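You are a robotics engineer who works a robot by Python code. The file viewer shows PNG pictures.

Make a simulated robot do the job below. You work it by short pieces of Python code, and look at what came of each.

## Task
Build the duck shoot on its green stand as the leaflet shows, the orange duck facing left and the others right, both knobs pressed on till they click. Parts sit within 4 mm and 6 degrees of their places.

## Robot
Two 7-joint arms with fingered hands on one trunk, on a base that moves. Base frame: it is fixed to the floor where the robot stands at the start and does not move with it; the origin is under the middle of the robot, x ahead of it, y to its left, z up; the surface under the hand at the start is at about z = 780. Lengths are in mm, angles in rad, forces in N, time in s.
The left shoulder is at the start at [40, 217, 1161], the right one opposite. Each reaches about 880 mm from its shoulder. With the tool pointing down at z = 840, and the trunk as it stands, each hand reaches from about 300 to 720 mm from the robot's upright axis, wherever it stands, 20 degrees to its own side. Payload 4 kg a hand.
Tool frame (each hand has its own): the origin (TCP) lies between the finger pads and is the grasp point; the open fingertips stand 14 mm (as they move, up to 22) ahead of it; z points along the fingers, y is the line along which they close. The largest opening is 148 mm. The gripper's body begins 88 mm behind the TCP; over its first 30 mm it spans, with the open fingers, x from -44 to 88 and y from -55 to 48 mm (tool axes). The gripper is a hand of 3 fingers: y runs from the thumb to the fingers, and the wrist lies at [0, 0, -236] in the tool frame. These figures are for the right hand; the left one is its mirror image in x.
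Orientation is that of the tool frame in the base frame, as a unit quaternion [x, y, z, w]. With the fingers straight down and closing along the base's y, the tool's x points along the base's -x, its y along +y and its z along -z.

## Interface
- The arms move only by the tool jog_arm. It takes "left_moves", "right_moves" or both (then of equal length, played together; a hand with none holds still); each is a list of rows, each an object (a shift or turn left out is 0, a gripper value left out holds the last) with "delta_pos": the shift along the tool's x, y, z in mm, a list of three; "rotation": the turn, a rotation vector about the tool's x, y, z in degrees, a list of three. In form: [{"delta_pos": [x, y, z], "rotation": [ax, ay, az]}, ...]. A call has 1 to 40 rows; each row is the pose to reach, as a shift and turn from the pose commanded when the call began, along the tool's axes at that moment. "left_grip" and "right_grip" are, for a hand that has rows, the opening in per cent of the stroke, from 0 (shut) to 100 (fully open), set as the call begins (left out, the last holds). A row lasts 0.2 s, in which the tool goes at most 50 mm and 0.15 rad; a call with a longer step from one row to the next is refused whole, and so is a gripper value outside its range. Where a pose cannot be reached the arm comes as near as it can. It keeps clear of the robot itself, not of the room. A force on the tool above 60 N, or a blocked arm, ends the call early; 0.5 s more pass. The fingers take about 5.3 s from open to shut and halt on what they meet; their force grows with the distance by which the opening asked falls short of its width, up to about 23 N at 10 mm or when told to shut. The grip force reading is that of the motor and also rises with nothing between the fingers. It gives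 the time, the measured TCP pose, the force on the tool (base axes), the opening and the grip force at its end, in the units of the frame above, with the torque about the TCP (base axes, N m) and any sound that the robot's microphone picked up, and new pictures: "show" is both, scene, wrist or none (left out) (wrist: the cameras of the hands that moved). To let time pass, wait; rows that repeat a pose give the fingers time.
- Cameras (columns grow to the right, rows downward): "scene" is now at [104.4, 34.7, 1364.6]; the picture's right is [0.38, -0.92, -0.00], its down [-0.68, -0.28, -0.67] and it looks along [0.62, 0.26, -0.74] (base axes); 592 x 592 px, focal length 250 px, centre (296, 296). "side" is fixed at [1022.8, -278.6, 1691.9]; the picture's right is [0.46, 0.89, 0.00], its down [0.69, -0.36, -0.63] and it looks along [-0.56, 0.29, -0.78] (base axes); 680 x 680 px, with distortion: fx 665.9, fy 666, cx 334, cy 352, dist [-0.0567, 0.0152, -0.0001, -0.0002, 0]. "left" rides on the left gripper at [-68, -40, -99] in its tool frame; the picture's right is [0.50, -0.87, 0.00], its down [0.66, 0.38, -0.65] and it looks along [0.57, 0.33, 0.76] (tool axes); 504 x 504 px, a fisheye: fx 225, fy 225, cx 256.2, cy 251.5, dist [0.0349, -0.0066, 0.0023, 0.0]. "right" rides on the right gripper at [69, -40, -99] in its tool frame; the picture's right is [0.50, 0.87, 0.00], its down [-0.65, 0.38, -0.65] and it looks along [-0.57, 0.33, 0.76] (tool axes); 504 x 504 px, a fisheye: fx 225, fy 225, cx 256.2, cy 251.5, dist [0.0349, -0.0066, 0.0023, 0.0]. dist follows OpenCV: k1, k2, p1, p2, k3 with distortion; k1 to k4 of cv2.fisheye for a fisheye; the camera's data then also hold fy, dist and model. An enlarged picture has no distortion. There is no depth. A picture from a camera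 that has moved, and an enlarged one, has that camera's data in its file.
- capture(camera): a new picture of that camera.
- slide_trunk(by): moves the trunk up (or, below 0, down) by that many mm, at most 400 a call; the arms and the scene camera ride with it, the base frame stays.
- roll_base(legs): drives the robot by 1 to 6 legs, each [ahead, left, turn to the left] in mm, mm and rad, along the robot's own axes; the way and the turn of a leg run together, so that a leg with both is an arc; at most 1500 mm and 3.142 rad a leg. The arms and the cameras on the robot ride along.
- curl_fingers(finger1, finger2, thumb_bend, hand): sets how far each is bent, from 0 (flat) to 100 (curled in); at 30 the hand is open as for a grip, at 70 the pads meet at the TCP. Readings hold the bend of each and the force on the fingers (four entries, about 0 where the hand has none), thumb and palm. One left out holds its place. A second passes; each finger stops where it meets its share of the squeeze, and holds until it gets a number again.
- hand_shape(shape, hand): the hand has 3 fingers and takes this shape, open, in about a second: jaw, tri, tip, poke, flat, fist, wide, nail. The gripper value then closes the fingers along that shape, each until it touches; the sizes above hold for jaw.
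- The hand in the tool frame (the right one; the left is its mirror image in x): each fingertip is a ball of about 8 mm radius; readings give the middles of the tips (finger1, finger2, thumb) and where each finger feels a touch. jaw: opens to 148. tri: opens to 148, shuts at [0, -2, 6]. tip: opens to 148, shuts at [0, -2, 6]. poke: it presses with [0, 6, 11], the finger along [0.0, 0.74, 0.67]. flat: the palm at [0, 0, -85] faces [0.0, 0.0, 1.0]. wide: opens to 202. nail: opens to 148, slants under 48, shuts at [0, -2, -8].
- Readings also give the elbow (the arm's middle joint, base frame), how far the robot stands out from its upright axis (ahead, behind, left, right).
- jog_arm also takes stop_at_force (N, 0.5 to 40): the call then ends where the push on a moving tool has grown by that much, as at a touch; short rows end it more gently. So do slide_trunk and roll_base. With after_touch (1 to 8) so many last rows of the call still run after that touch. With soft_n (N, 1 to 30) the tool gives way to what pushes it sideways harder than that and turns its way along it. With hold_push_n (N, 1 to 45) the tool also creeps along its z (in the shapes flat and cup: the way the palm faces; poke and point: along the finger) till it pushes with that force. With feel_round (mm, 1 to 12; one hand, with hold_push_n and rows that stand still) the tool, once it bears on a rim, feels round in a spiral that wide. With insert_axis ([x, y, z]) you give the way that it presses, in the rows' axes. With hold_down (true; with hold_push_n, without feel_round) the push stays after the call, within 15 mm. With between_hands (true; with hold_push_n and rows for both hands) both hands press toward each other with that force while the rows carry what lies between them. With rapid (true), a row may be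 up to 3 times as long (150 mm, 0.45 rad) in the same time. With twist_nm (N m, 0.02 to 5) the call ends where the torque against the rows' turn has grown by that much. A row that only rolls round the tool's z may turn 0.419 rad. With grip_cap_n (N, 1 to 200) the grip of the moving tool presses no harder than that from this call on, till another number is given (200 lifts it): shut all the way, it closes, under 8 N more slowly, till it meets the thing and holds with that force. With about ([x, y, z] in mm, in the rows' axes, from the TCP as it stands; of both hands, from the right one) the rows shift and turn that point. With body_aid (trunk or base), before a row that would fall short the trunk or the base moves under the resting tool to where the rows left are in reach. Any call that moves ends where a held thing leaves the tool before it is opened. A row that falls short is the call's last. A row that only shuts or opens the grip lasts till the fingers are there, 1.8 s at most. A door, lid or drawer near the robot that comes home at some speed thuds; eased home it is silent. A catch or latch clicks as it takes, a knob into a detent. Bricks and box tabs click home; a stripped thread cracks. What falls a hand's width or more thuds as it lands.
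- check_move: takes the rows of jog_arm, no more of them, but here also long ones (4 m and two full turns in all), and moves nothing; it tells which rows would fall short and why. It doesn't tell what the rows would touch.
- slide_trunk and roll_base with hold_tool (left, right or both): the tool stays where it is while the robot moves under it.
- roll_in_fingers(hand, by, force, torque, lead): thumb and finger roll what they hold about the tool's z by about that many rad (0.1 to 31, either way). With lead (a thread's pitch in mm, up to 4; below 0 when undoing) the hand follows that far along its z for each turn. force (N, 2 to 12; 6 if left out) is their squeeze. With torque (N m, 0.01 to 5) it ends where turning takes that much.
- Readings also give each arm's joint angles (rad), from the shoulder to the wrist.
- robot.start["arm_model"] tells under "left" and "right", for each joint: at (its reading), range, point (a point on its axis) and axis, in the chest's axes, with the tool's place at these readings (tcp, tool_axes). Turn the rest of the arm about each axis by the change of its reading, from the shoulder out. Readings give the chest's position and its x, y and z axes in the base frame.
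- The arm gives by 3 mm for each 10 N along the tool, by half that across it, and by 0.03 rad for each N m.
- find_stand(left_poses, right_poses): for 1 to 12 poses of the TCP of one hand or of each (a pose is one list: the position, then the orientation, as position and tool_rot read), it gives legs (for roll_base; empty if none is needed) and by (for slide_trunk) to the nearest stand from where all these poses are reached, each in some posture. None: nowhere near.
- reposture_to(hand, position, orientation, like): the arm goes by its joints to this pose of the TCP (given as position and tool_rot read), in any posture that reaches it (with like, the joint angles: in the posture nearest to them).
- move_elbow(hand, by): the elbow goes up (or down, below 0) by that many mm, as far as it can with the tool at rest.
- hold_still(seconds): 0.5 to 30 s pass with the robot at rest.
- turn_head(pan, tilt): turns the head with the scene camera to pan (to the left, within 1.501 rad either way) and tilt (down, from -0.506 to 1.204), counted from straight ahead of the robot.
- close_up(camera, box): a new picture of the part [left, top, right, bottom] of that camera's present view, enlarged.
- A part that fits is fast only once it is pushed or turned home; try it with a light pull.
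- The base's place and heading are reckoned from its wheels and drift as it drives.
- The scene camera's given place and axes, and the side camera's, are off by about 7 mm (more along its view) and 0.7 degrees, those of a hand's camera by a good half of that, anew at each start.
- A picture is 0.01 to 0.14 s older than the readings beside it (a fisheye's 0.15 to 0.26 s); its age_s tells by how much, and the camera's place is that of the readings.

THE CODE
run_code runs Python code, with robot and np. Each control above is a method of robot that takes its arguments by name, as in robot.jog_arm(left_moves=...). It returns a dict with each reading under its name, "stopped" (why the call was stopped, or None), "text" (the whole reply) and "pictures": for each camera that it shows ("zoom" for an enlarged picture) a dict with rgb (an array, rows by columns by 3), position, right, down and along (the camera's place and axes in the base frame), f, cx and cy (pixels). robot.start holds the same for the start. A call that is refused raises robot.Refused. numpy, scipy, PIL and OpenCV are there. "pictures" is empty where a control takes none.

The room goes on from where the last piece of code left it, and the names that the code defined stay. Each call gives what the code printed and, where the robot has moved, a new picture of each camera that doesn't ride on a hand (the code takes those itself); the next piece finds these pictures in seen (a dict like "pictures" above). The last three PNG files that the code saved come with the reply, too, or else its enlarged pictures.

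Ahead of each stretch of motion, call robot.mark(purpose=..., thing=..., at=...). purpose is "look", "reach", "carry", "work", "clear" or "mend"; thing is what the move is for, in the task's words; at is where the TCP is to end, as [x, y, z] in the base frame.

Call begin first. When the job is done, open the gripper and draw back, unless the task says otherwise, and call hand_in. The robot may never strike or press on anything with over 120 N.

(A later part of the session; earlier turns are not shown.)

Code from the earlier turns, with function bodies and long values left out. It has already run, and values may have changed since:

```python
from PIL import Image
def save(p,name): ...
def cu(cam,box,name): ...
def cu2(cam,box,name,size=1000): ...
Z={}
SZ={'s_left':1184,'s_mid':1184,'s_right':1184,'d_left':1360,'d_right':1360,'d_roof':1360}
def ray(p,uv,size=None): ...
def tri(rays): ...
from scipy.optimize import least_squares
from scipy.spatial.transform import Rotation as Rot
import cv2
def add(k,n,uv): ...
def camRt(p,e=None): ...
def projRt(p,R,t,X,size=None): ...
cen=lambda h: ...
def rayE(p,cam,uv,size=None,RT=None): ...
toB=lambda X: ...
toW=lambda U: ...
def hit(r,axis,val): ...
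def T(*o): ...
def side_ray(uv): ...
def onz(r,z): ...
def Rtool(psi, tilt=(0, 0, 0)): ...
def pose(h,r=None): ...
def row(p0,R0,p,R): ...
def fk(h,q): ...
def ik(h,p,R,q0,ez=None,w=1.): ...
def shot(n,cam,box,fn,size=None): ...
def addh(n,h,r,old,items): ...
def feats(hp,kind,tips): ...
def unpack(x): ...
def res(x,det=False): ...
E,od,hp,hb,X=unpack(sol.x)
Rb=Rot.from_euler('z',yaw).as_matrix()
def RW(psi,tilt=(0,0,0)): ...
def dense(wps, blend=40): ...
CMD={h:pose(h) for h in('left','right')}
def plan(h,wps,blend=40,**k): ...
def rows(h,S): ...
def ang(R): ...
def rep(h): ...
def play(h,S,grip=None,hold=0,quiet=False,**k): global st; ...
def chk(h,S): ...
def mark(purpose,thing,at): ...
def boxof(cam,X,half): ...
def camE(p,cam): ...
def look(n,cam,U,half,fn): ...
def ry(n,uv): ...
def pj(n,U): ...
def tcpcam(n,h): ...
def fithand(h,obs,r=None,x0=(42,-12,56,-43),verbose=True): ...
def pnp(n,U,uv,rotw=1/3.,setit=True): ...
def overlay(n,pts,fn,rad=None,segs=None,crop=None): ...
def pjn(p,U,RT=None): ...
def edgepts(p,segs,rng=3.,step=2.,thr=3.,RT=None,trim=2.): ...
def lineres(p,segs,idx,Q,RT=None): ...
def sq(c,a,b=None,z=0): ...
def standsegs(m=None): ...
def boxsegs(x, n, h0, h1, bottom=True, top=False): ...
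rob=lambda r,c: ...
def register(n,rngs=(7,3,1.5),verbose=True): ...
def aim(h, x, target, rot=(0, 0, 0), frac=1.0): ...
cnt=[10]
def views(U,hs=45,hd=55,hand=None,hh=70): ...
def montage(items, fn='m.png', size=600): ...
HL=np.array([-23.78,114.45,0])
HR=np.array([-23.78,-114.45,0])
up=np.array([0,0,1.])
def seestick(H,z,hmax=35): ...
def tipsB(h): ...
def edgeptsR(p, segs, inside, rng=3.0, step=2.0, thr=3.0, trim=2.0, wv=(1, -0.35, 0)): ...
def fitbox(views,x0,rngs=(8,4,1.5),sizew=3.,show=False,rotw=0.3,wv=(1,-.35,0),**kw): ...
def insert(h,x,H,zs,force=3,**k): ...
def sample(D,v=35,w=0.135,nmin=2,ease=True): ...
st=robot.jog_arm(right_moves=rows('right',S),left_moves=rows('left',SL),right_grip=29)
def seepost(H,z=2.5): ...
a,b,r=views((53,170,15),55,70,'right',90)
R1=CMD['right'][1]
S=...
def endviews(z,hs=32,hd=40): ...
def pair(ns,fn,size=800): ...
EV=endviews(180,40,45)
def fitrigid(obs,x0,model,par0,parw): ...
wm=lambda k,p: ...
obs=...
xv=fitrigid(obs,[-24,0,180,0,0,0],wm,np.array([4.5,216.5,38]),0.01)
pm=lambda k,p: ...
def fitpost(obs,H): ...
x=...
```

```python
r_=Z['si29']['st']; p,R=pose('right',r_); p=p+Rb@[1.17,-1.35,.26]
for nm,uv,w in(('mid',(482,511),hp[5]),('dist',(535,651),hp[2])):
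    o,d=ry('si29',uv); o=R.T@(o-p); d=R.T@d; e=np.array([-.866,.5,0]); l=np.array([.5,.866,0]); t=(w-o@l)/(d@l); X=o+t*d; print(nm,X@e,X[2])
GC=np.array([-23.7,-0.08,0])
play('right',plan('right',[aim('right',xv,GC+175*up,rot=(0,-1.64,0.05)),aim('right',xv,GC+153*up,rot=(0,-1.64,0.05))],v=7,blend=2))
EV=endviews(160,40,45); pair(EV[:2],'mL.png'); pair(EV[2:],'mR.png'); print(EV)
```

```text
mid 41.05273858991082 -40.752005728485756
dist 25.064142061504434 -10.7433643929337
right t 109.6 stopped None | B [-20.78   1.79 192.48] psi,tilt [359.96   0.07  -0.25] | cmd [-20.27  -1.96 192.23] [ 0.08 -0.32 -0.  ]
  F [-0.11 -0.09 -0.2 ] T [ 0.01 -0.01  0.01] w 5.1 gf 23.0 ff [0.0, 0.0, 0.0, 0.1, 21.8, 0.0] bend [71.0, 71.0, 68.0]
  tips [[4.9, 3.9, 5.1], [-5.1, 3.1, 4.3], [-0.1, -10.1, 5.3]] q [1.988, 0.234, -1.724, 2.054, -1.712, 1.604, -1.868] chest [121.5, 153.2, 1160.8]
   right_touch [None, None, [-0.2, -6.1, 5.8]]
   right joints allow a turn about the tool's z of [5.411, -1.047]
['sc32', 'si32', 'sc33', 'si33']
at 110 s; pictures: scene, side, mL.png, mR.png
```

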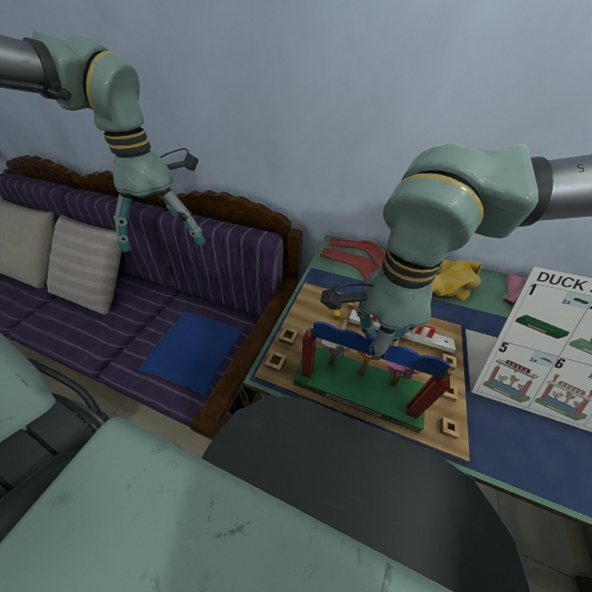

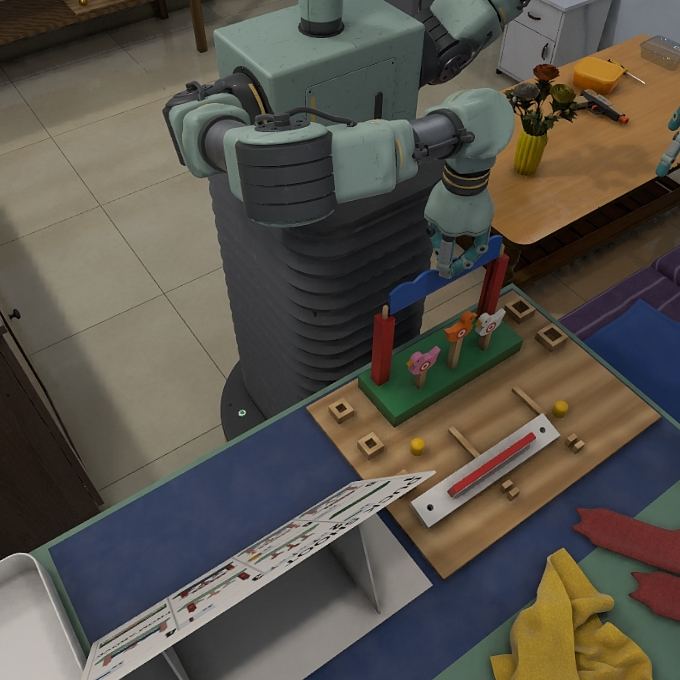

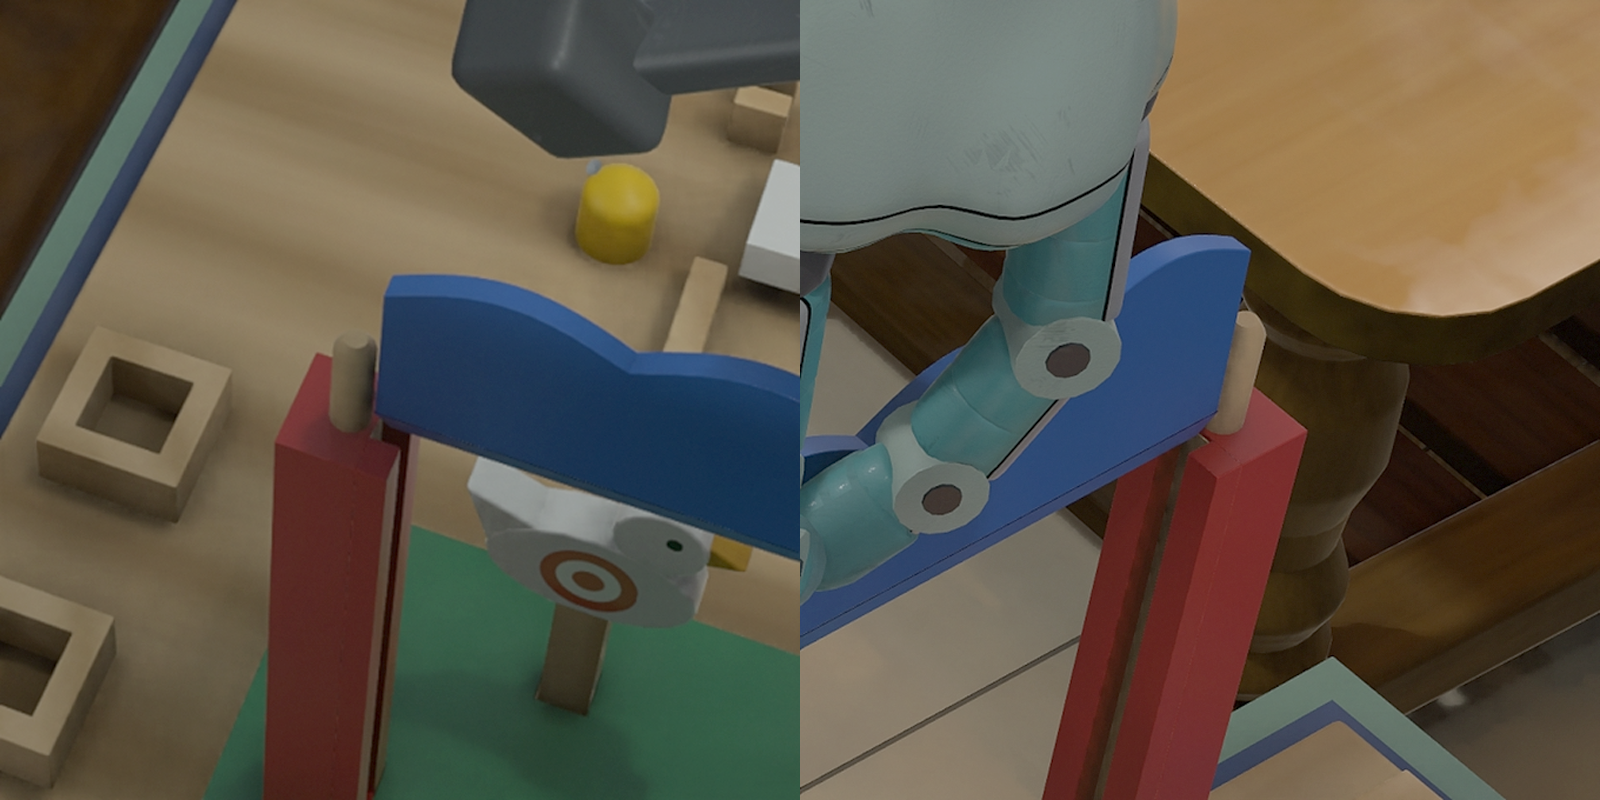

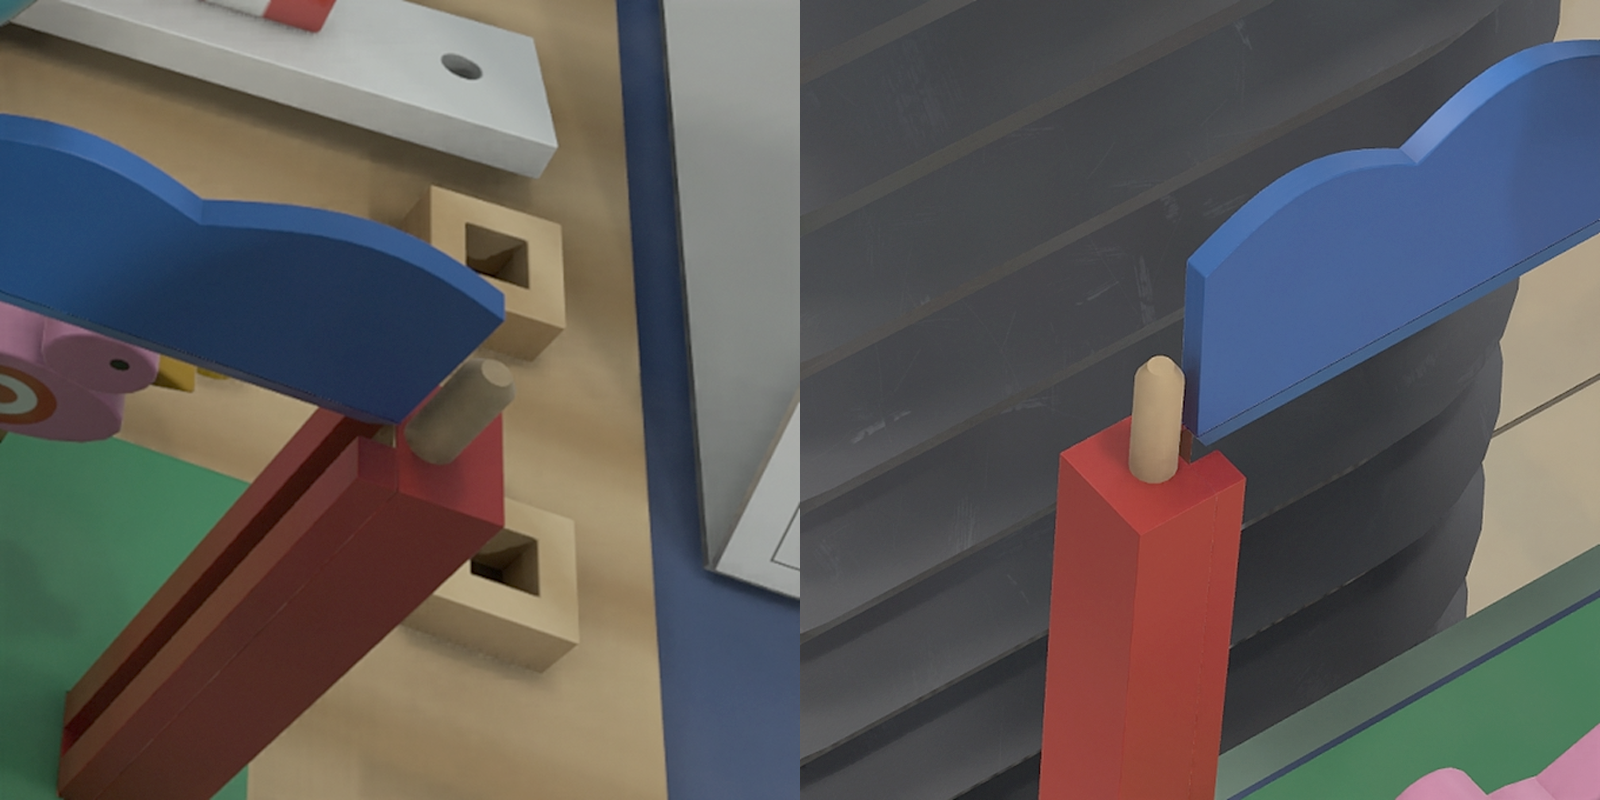

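```python
obs=[('sc32',(-1,1,1),(384,296)),('sc32',(1,1,1),(392,276)),('sc32',(-1,1,0),(376,412)),('si32',(1,1,1),(451,252)),('si32',(-1,1,1),(435,238)),
('sc33',(-1,-1,1),(504,320)),('sc33',(1,-1,1),(503,295)),('sc33',(-1,-1,0),(402,423)),('si33',(-1,-1,1),(387,261)),('si33',(1,-1,1),(404,276)),('si33',(1,-1,0),(397,436))]
xv=fitrigid(obs,[-24,0,153,0,-1.6,0],wm,np.array([4.58,216.8,39.6]),10)
assert np.abs(xv[:2]-GC[:2]).max()<1.5 and abs(xv[5])<.4
insert('right',xv,GC+[.2,0,0],[152,150.5,149,147,144,140]+list(range(135,94,-5)),force=3)
EV=endviews(120,40,45); pair(EV[:2],'mL.png'); pair(EV[2:],'mR.png'); print(EV)
```

```text
fit [-23.25   0.73 153.46   0.34  -1.84   0.02   4.49 216.88  39.6 ] res [ 0.4  0.2  0.9  0.2 -0.5 -0.1  0.9 -0.1 -1.3  0.4  0.6  1.3  1.4  0.3 -1.2 -0.2  1.2 -0.7  1.5  0.5  0.3 -0.6 -0.9  0.8  0. ]
right t 113.1 stopped None | B [-20.78  -0.53 134.18] psi,tilt [359.96  -0.01  -0.16] | cmd [-20.52  -2.78 133.77] [ 0.08 -0.32 -0.  ]
  F [ 0.13 -0.52 -0.9 ] T [ 0.    0.01 -0.03] w 5.1 gf 22.8 ff [0.1, 0.0, 0.0, 0.0, 21.8, 0.0] bend [71.0, 71.0, 68.0]
  tips [[4.9, 3.9, 5.1], [-5.1, 3.1, 4.3], [-0.1, -10.1, 5.3]] q [1.885, 0.22, -1.805, 2.094, -1.831, 1.525, -1.775] chest [121.6, 153.3, 1160.8]
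   right_touch [None, None, [0.6, -5.8, 5.8]]
   right joints allow a turn about the tool's z of [5.411, -1.222]
bottom about 95.1645806064879
['sc34', 'si34', 'sc35', 'si35']
at 113 s; pictures: scene, side, mL.png, mR.png
```

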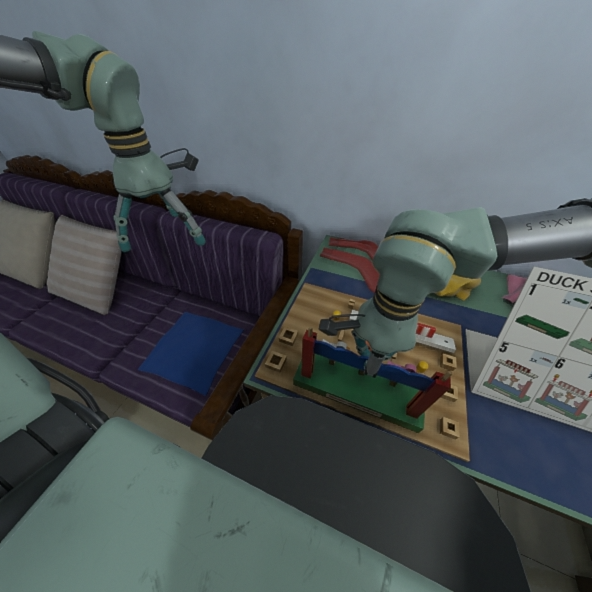

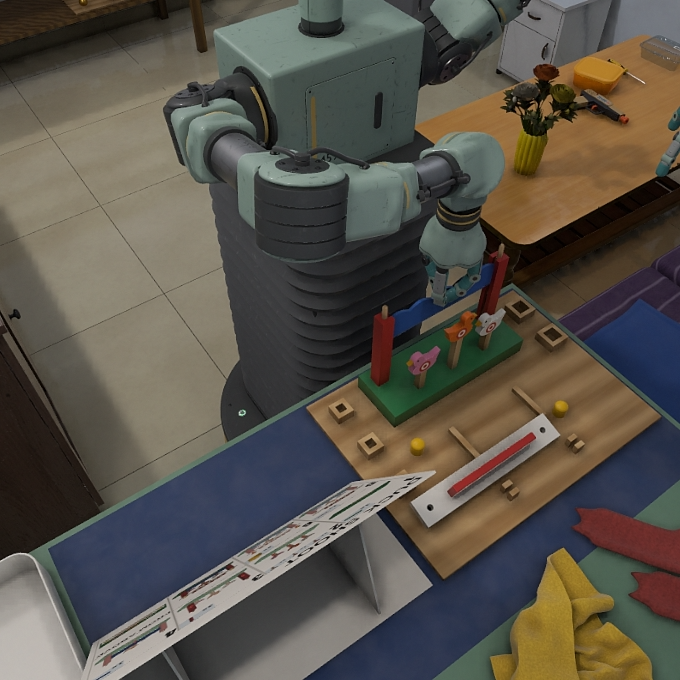

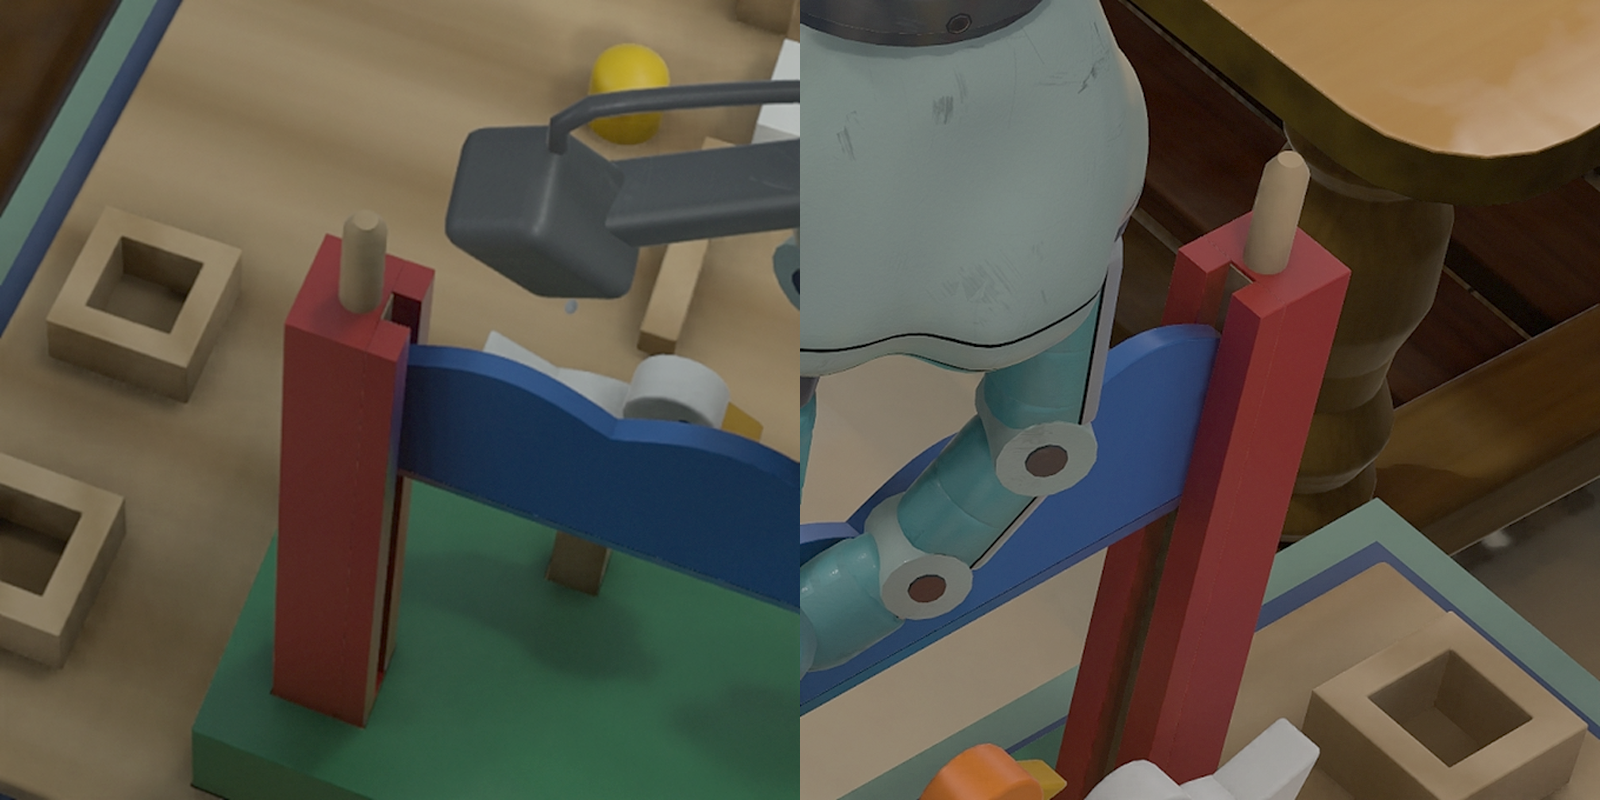

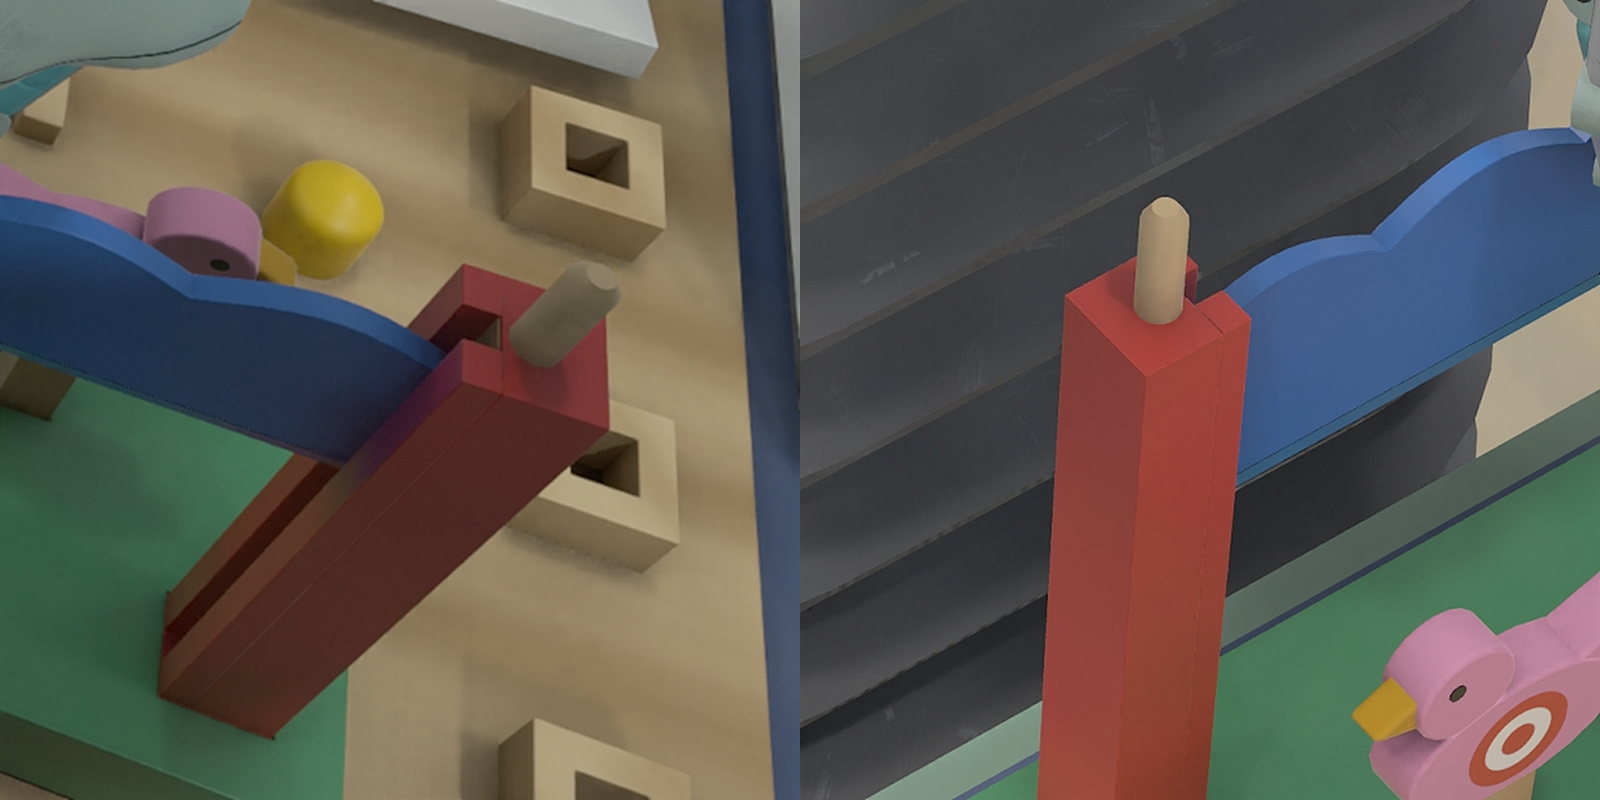

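```python
c0,R0=CMD['right']; S=[]
for dz in list(range(5,91,5))+[92,93.5,95,96,97,98]:
    t=min(1,dz/30); Rn=Rb@Rot.from_euler('y',-2.5*t,degrees=True).as_matrix()@Rb.T@R0
    S.append((c0+R0@[0,0,5]-Rn@[0,0,5]-dz*up,Rn))
p0=pose('right')[0]
play('right',S,stop_at_force=3,quiet=True)
if st['stopped'] is not None:
    c=S[-1][0].copy(); c[2]=c0[2]+pose('right')[0][2]-p0[2]; CMD['right']=(c,S[-1][1])
rep('right'); print('bottom',95.2+pose('right')[0][2]-p0[2])
a,b,r=views((-10,0,60),70,80,'right',130)
```

```text
right t 118.2 stopped stopped in row 23 (right hand): the force on the tool changed by as much as was asked; the commanded pose now lies on the row's line, as far along as the tool got | B [-20.91  -0.72  39.98] psi,tilt [359.96  -0.15  -2.26] | cmd [-20.74  -2.78  39.57] [ 0.08 -0.32 -2.5 ]
  F [-1.11 -0.76  1.3 ] T [-0.01  0.    0.02] w 5.5 gf 23.4 ff [0.0, 0.1, 0.0, 0.1, 22.8, 0.0] bend [71.0, 71.0, 68.0]
  tips [[4.9, 3.9, 5.1], [-5.1, 3.1, 4.3], [-0.1, -10.1, 5.3]] q [1.723, 0.169, -1.958, 2.103, -2.075, 1.422, -1.616] chest [121.5, 153.1, 1160.8]
   right_touch [None, None, [-0.6, -6.8, 4.3]]
   right joints allow a turn about the tool's z of [5.236, -1.571]
   stopped in row 23 (right hand) the force on the tool changed by as much as was asked; the commanded pose now lies on the row's line, as far along as the tool got
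bottom 1.0000000000001137
reg sc36 [ 0.14  0.21 -0.14  0.13 -0.    0.09] n 28 med 0.13
reg si36 [0. 0. 0. 0. 0. 0.] n 0 med 0.0
reg ri36 [ 1.37 -0.43  0.38  0.65 -0.86 -3.96] n 40 med 0.29
at 118 s; pictures: scene, side, a.png, b.png, c.png
```

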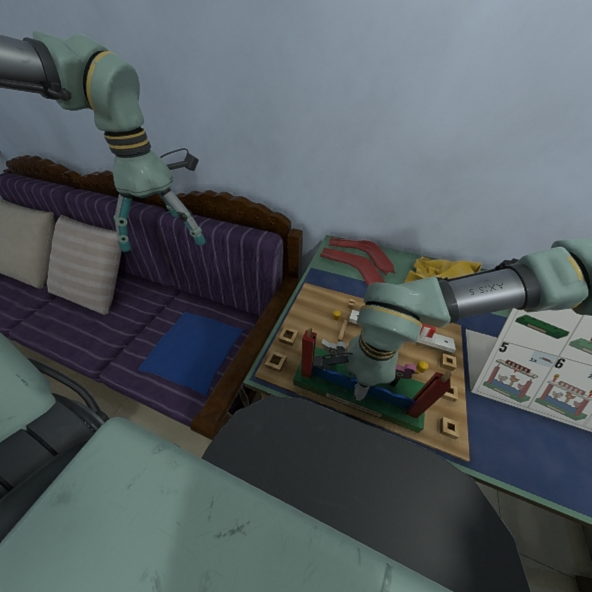

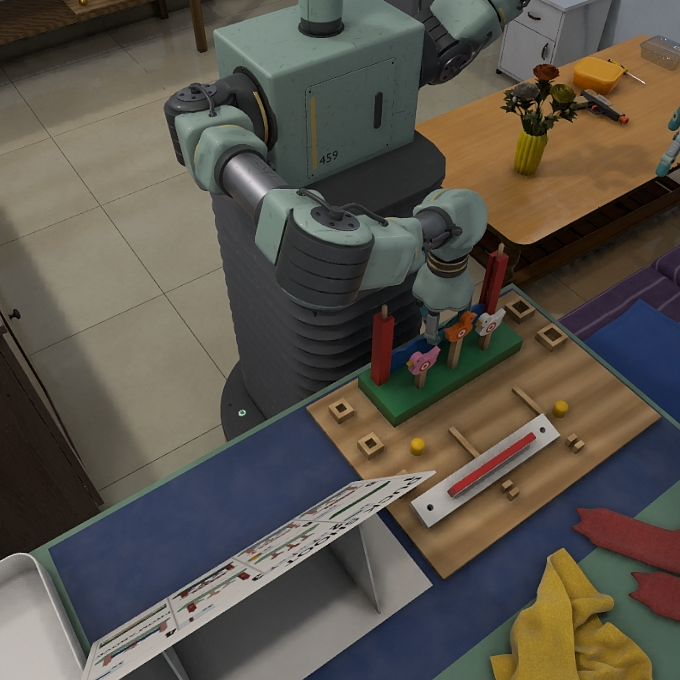

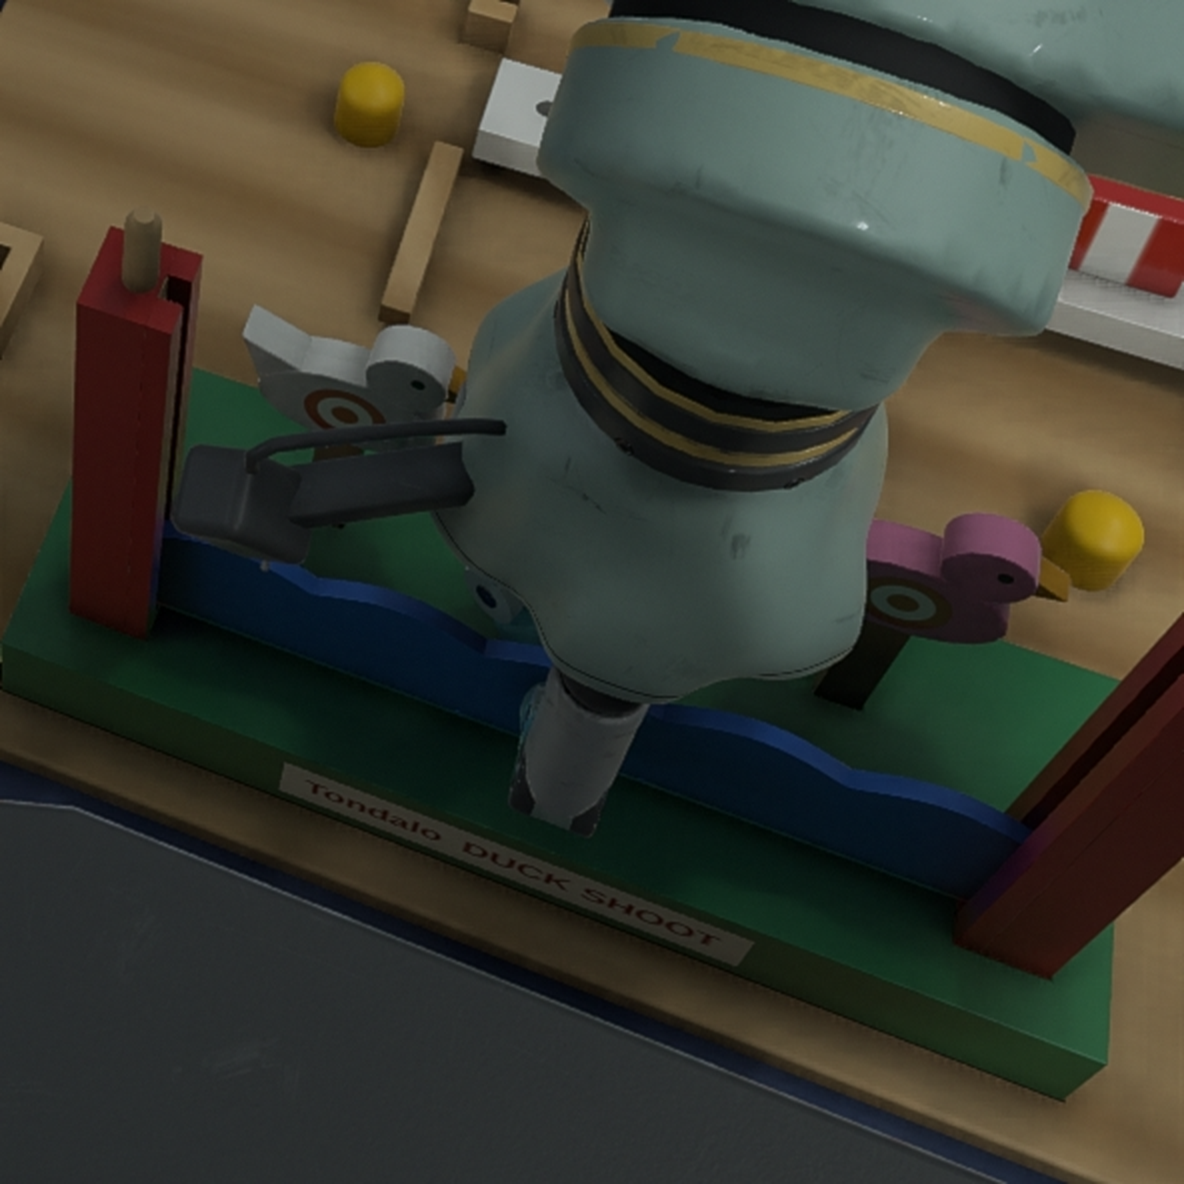

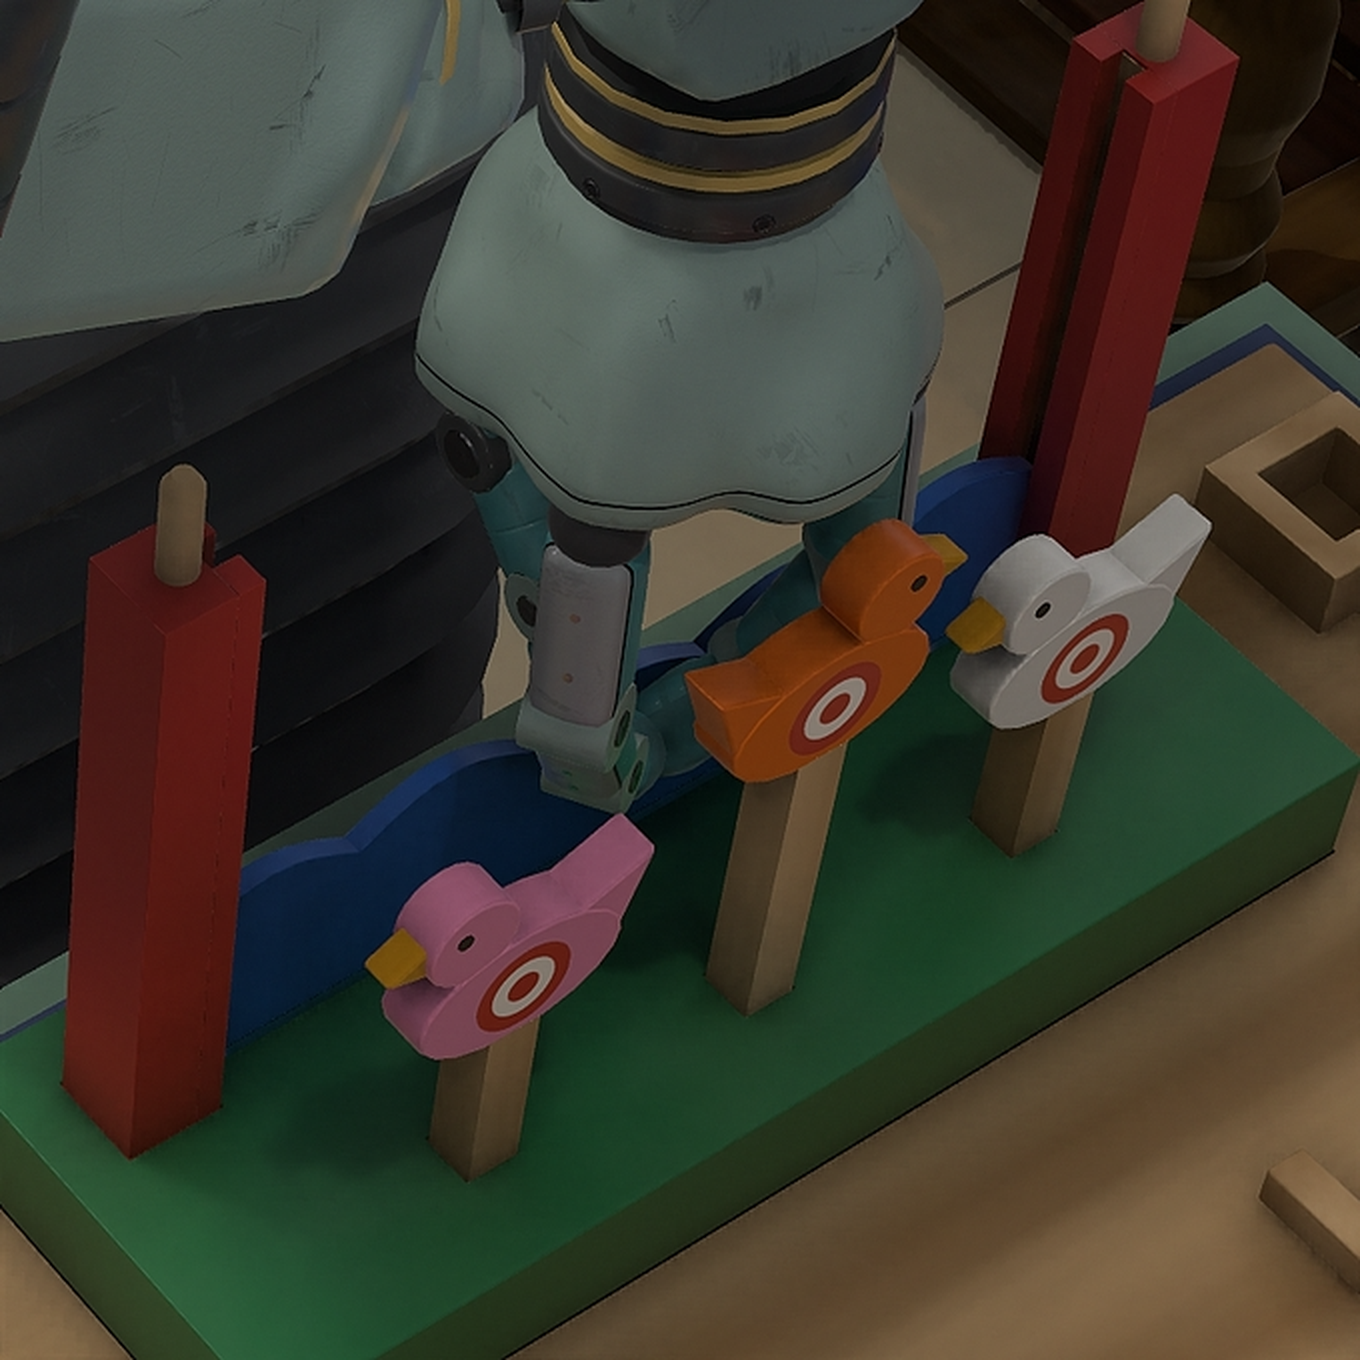

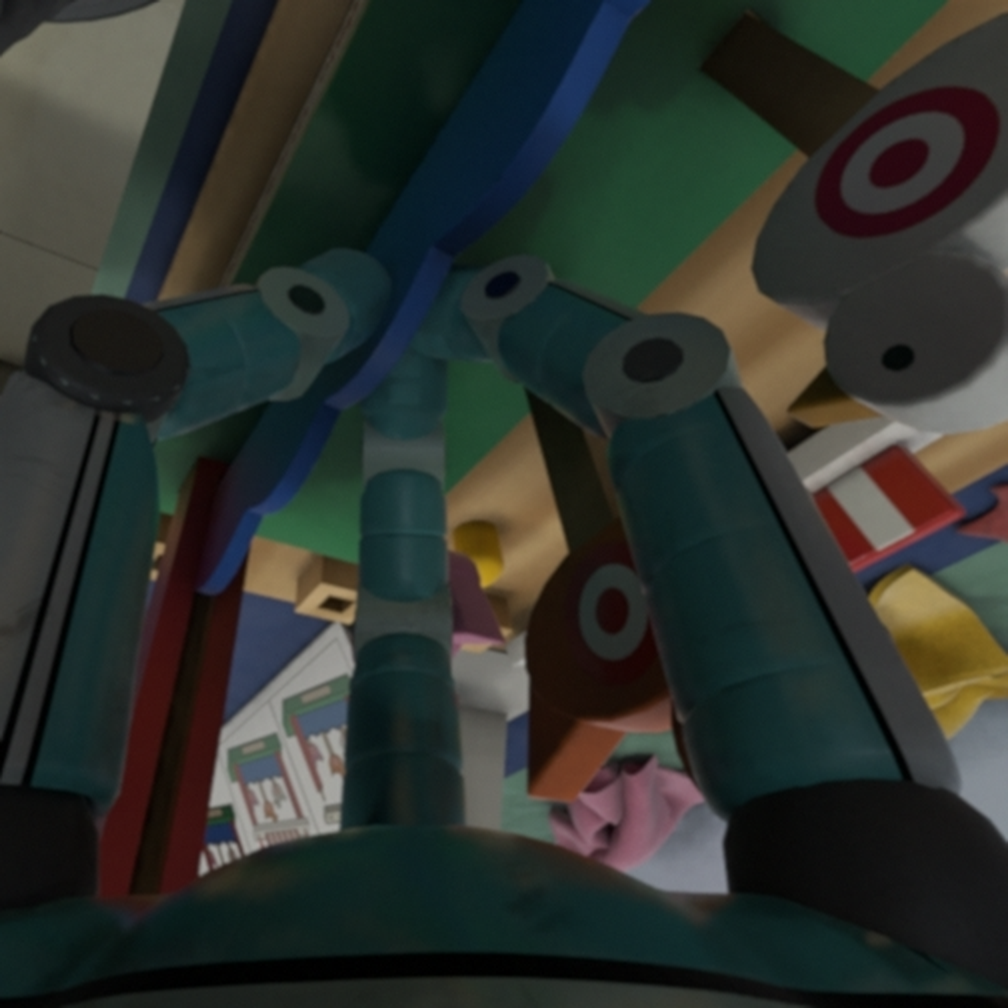

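```python
mark('clear','blue wave',toW((-25,0,160)))
play('right',[CMD['right']],grip=14)
CMD['right']=(toW((-21.5,-0.7,39.8)),CMD['right'][1])
tl=13.6; nrm=np.array([np.sin(np.radians(tl)),0,np.cos(np.radians(tl))]); G=np.array([204.3,-72.7,6.6]); RG=RW(360.1,(0,tl,0))
S=plan('right',[(toW((-21,-0.7,64)),CMD['right'][1])],v=10,ease=False)
S+=sample(dense([S[-1],(toW((-26,-1,90)),CMD['right'][1]),(toW((-26,-1,150)),CMD['right'][1])],blend=10),v=25,ease=False)
S2=sample(dense([S[-1],(toW((-20,-3,175)),RW(360.1)),(toW(G+130*nrm-[25,0,0]),RG),(toW(G+32*nrm),RG)],blend=[20,50]),v=32)
c=chk('right',S+S2+[(toW(G),RG)]); print(c); assert c.startswith('every')
play('right',S,quiet=True); assert st['stopped'] is None
mark('reach','roof with the striped sign',toW(G))
play('right',S2,grip=26)
print('elbow',toB(st['right_elbow']))
a,b,r=views(G+20*nrm,60,80,'right',110)
```

```text
right t 119.4 stopped None | B [-21.14  -0.99  39.78] psi,tilt [359.96  -0.07  -2.35] | cmd [-20.74  -2.78  39.57] [ 0.08 -0.32 -2.5 ]
  F [-0.4  -0.75  0.5 ] T [-0.02  0.01  0.  ] w 21.4 gf 0.0 ff [0.0, 0.0, 0.0, 0.1, 0.1, 0.1] bend [65.0, 65.0, 64.0]
  tips [[15.9, 8.9, 6.2], [-15.0, 8.5, 5.1], [-0.4, -20.0, 6.1]] q [1.723, 0.169, -1.96, 2.107, -2.077, 1.421, -1.614] chest [121.5, 153.3, 1160.8]
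   left_mean force [0.08, 0.1, -0.03]
   right_mean force [0.03, -0.34, 0.88]
   right joints allow a turn about the tool's z of [5.236, -1.571]
right hand would fall short: row 17, 18, 19, 20, 21 (row 17: joint 7 at its end (1 is at the shoulder); short by 29.0 mm and 0.017 rad; another posture of the arm reaches the last pose; with body_aid the robot looks for a place from which the rows are in reach)
right fingertips at the last pose, as now bent (base frame): [[710.0, 172.0, 820.0], [714.0, 141.0, 821.0], [685.0, 152.0, 826.0]]
Traceback (most recent call last):
  File "code59", line 9, in <module>
    c=chk('right',S+S2+[(toW(G),RG)]); print(c); assert c.startswith('every')
                                                        ~~~~~~~~~~~~^^^^^^^^^
AssertionError
at 119 s; pictures: scene, side
```

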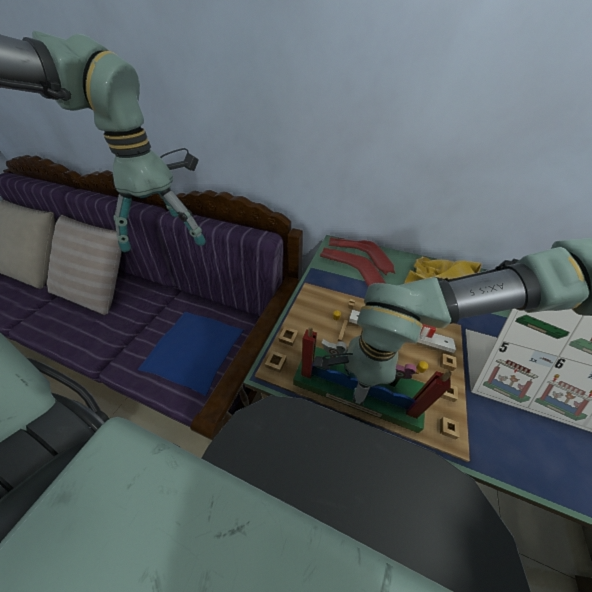

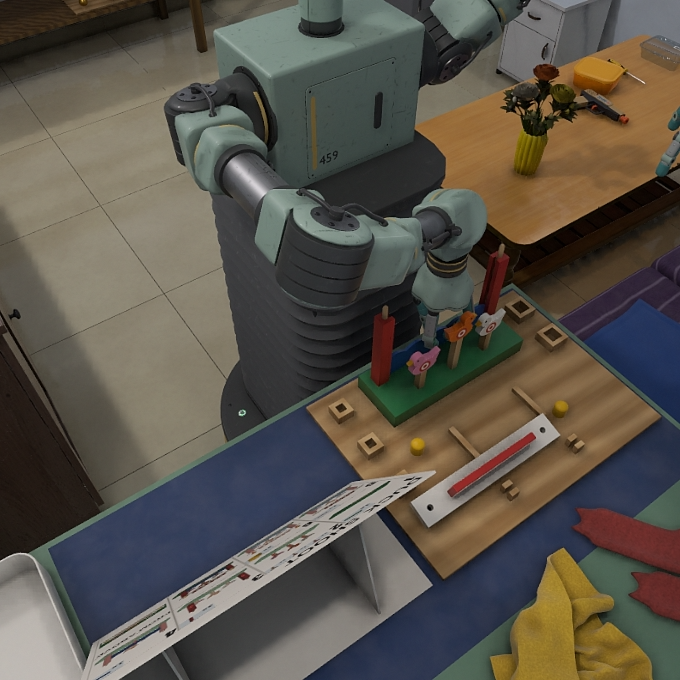

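```python
G=np.array([195.2,-72.7,8.8]); RG=RW(180.3,(0,tl,0))
S2=sample(dense([S[-1],(toW((-22,-3,178)),RW(345)),(toW((90,-40,170)),RW(270,(0,5,0))),(toW(G+105*nrm-[15,0,0]),RW(190,(0,12,0))),(toW(G+65*nrm),RG),(toW(G+32*nrm),RG)],blend=[20,40,30,15]),v=25,w=.14)
c=chk('right',S+S2+[(toW(G),RG)]); print(len(S2),c); assert c.startswith('every')
mark('clear','blue wave',toW((-26,-1,150)))
play('right',S,quiet=True); assert st['stopped'] is None
mark('reach','roof with the striped sign',toW(G))
play('right',S2,grip=26)
print('elbow',toB(st['right_elbow']))
a,b,r=views(G+20*nrm,60,80,'right',110)
```

```text
26 every row is in reach
right fingertips at the last pose, as now bent (base frame): [[688.0, 137.0, 826.0], [684.0, 167.0, 827.0], [713.0, 156.0, 820.0]]
right t 126.9 stopped None | B [203.24 -72.97  38.98] psi,tilt [180.03   0.16  13.75] | cmd [202.72 -72.7   39.9 ] [180.31  -0.    13.6 ]
  F [-0.99  0.13  0.4 ] T [ 0.02 -0.    0.03] w 38.8 gf 0.0 ff [0.1, 0.1, 0.1, 0.1, 0.0, 0.1] bend [60.0, 60.0, 60.0]
  tips [[22.7, 13.2, 5.6], [-22.6, 13.6, 4.9], [-0.4, -27.5, 5.6]] q [1.583, 0.098, -1.925, 0.827, -1.733, 1.812, 0.101] chest [122.3, 152.2, 1160.6]
   right joints allow a turn about the tool's z of [2.967, -2.967]
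elbow [  28.1  -226.84  334.98]
reg sc37 [ 0.07  0.07  0.03  0.04 -0.05  0.03] n 19 med 0.07
reg si37 [0. 0. 0. 0. 0. 0.] n 0 med 0.0
reg ri37 [-2.54  0.    1.29  2.45  3.65  1.19] n 5 med 0.37
at 127 s; pictures: scene, side, a.png, b.png, c.png
```

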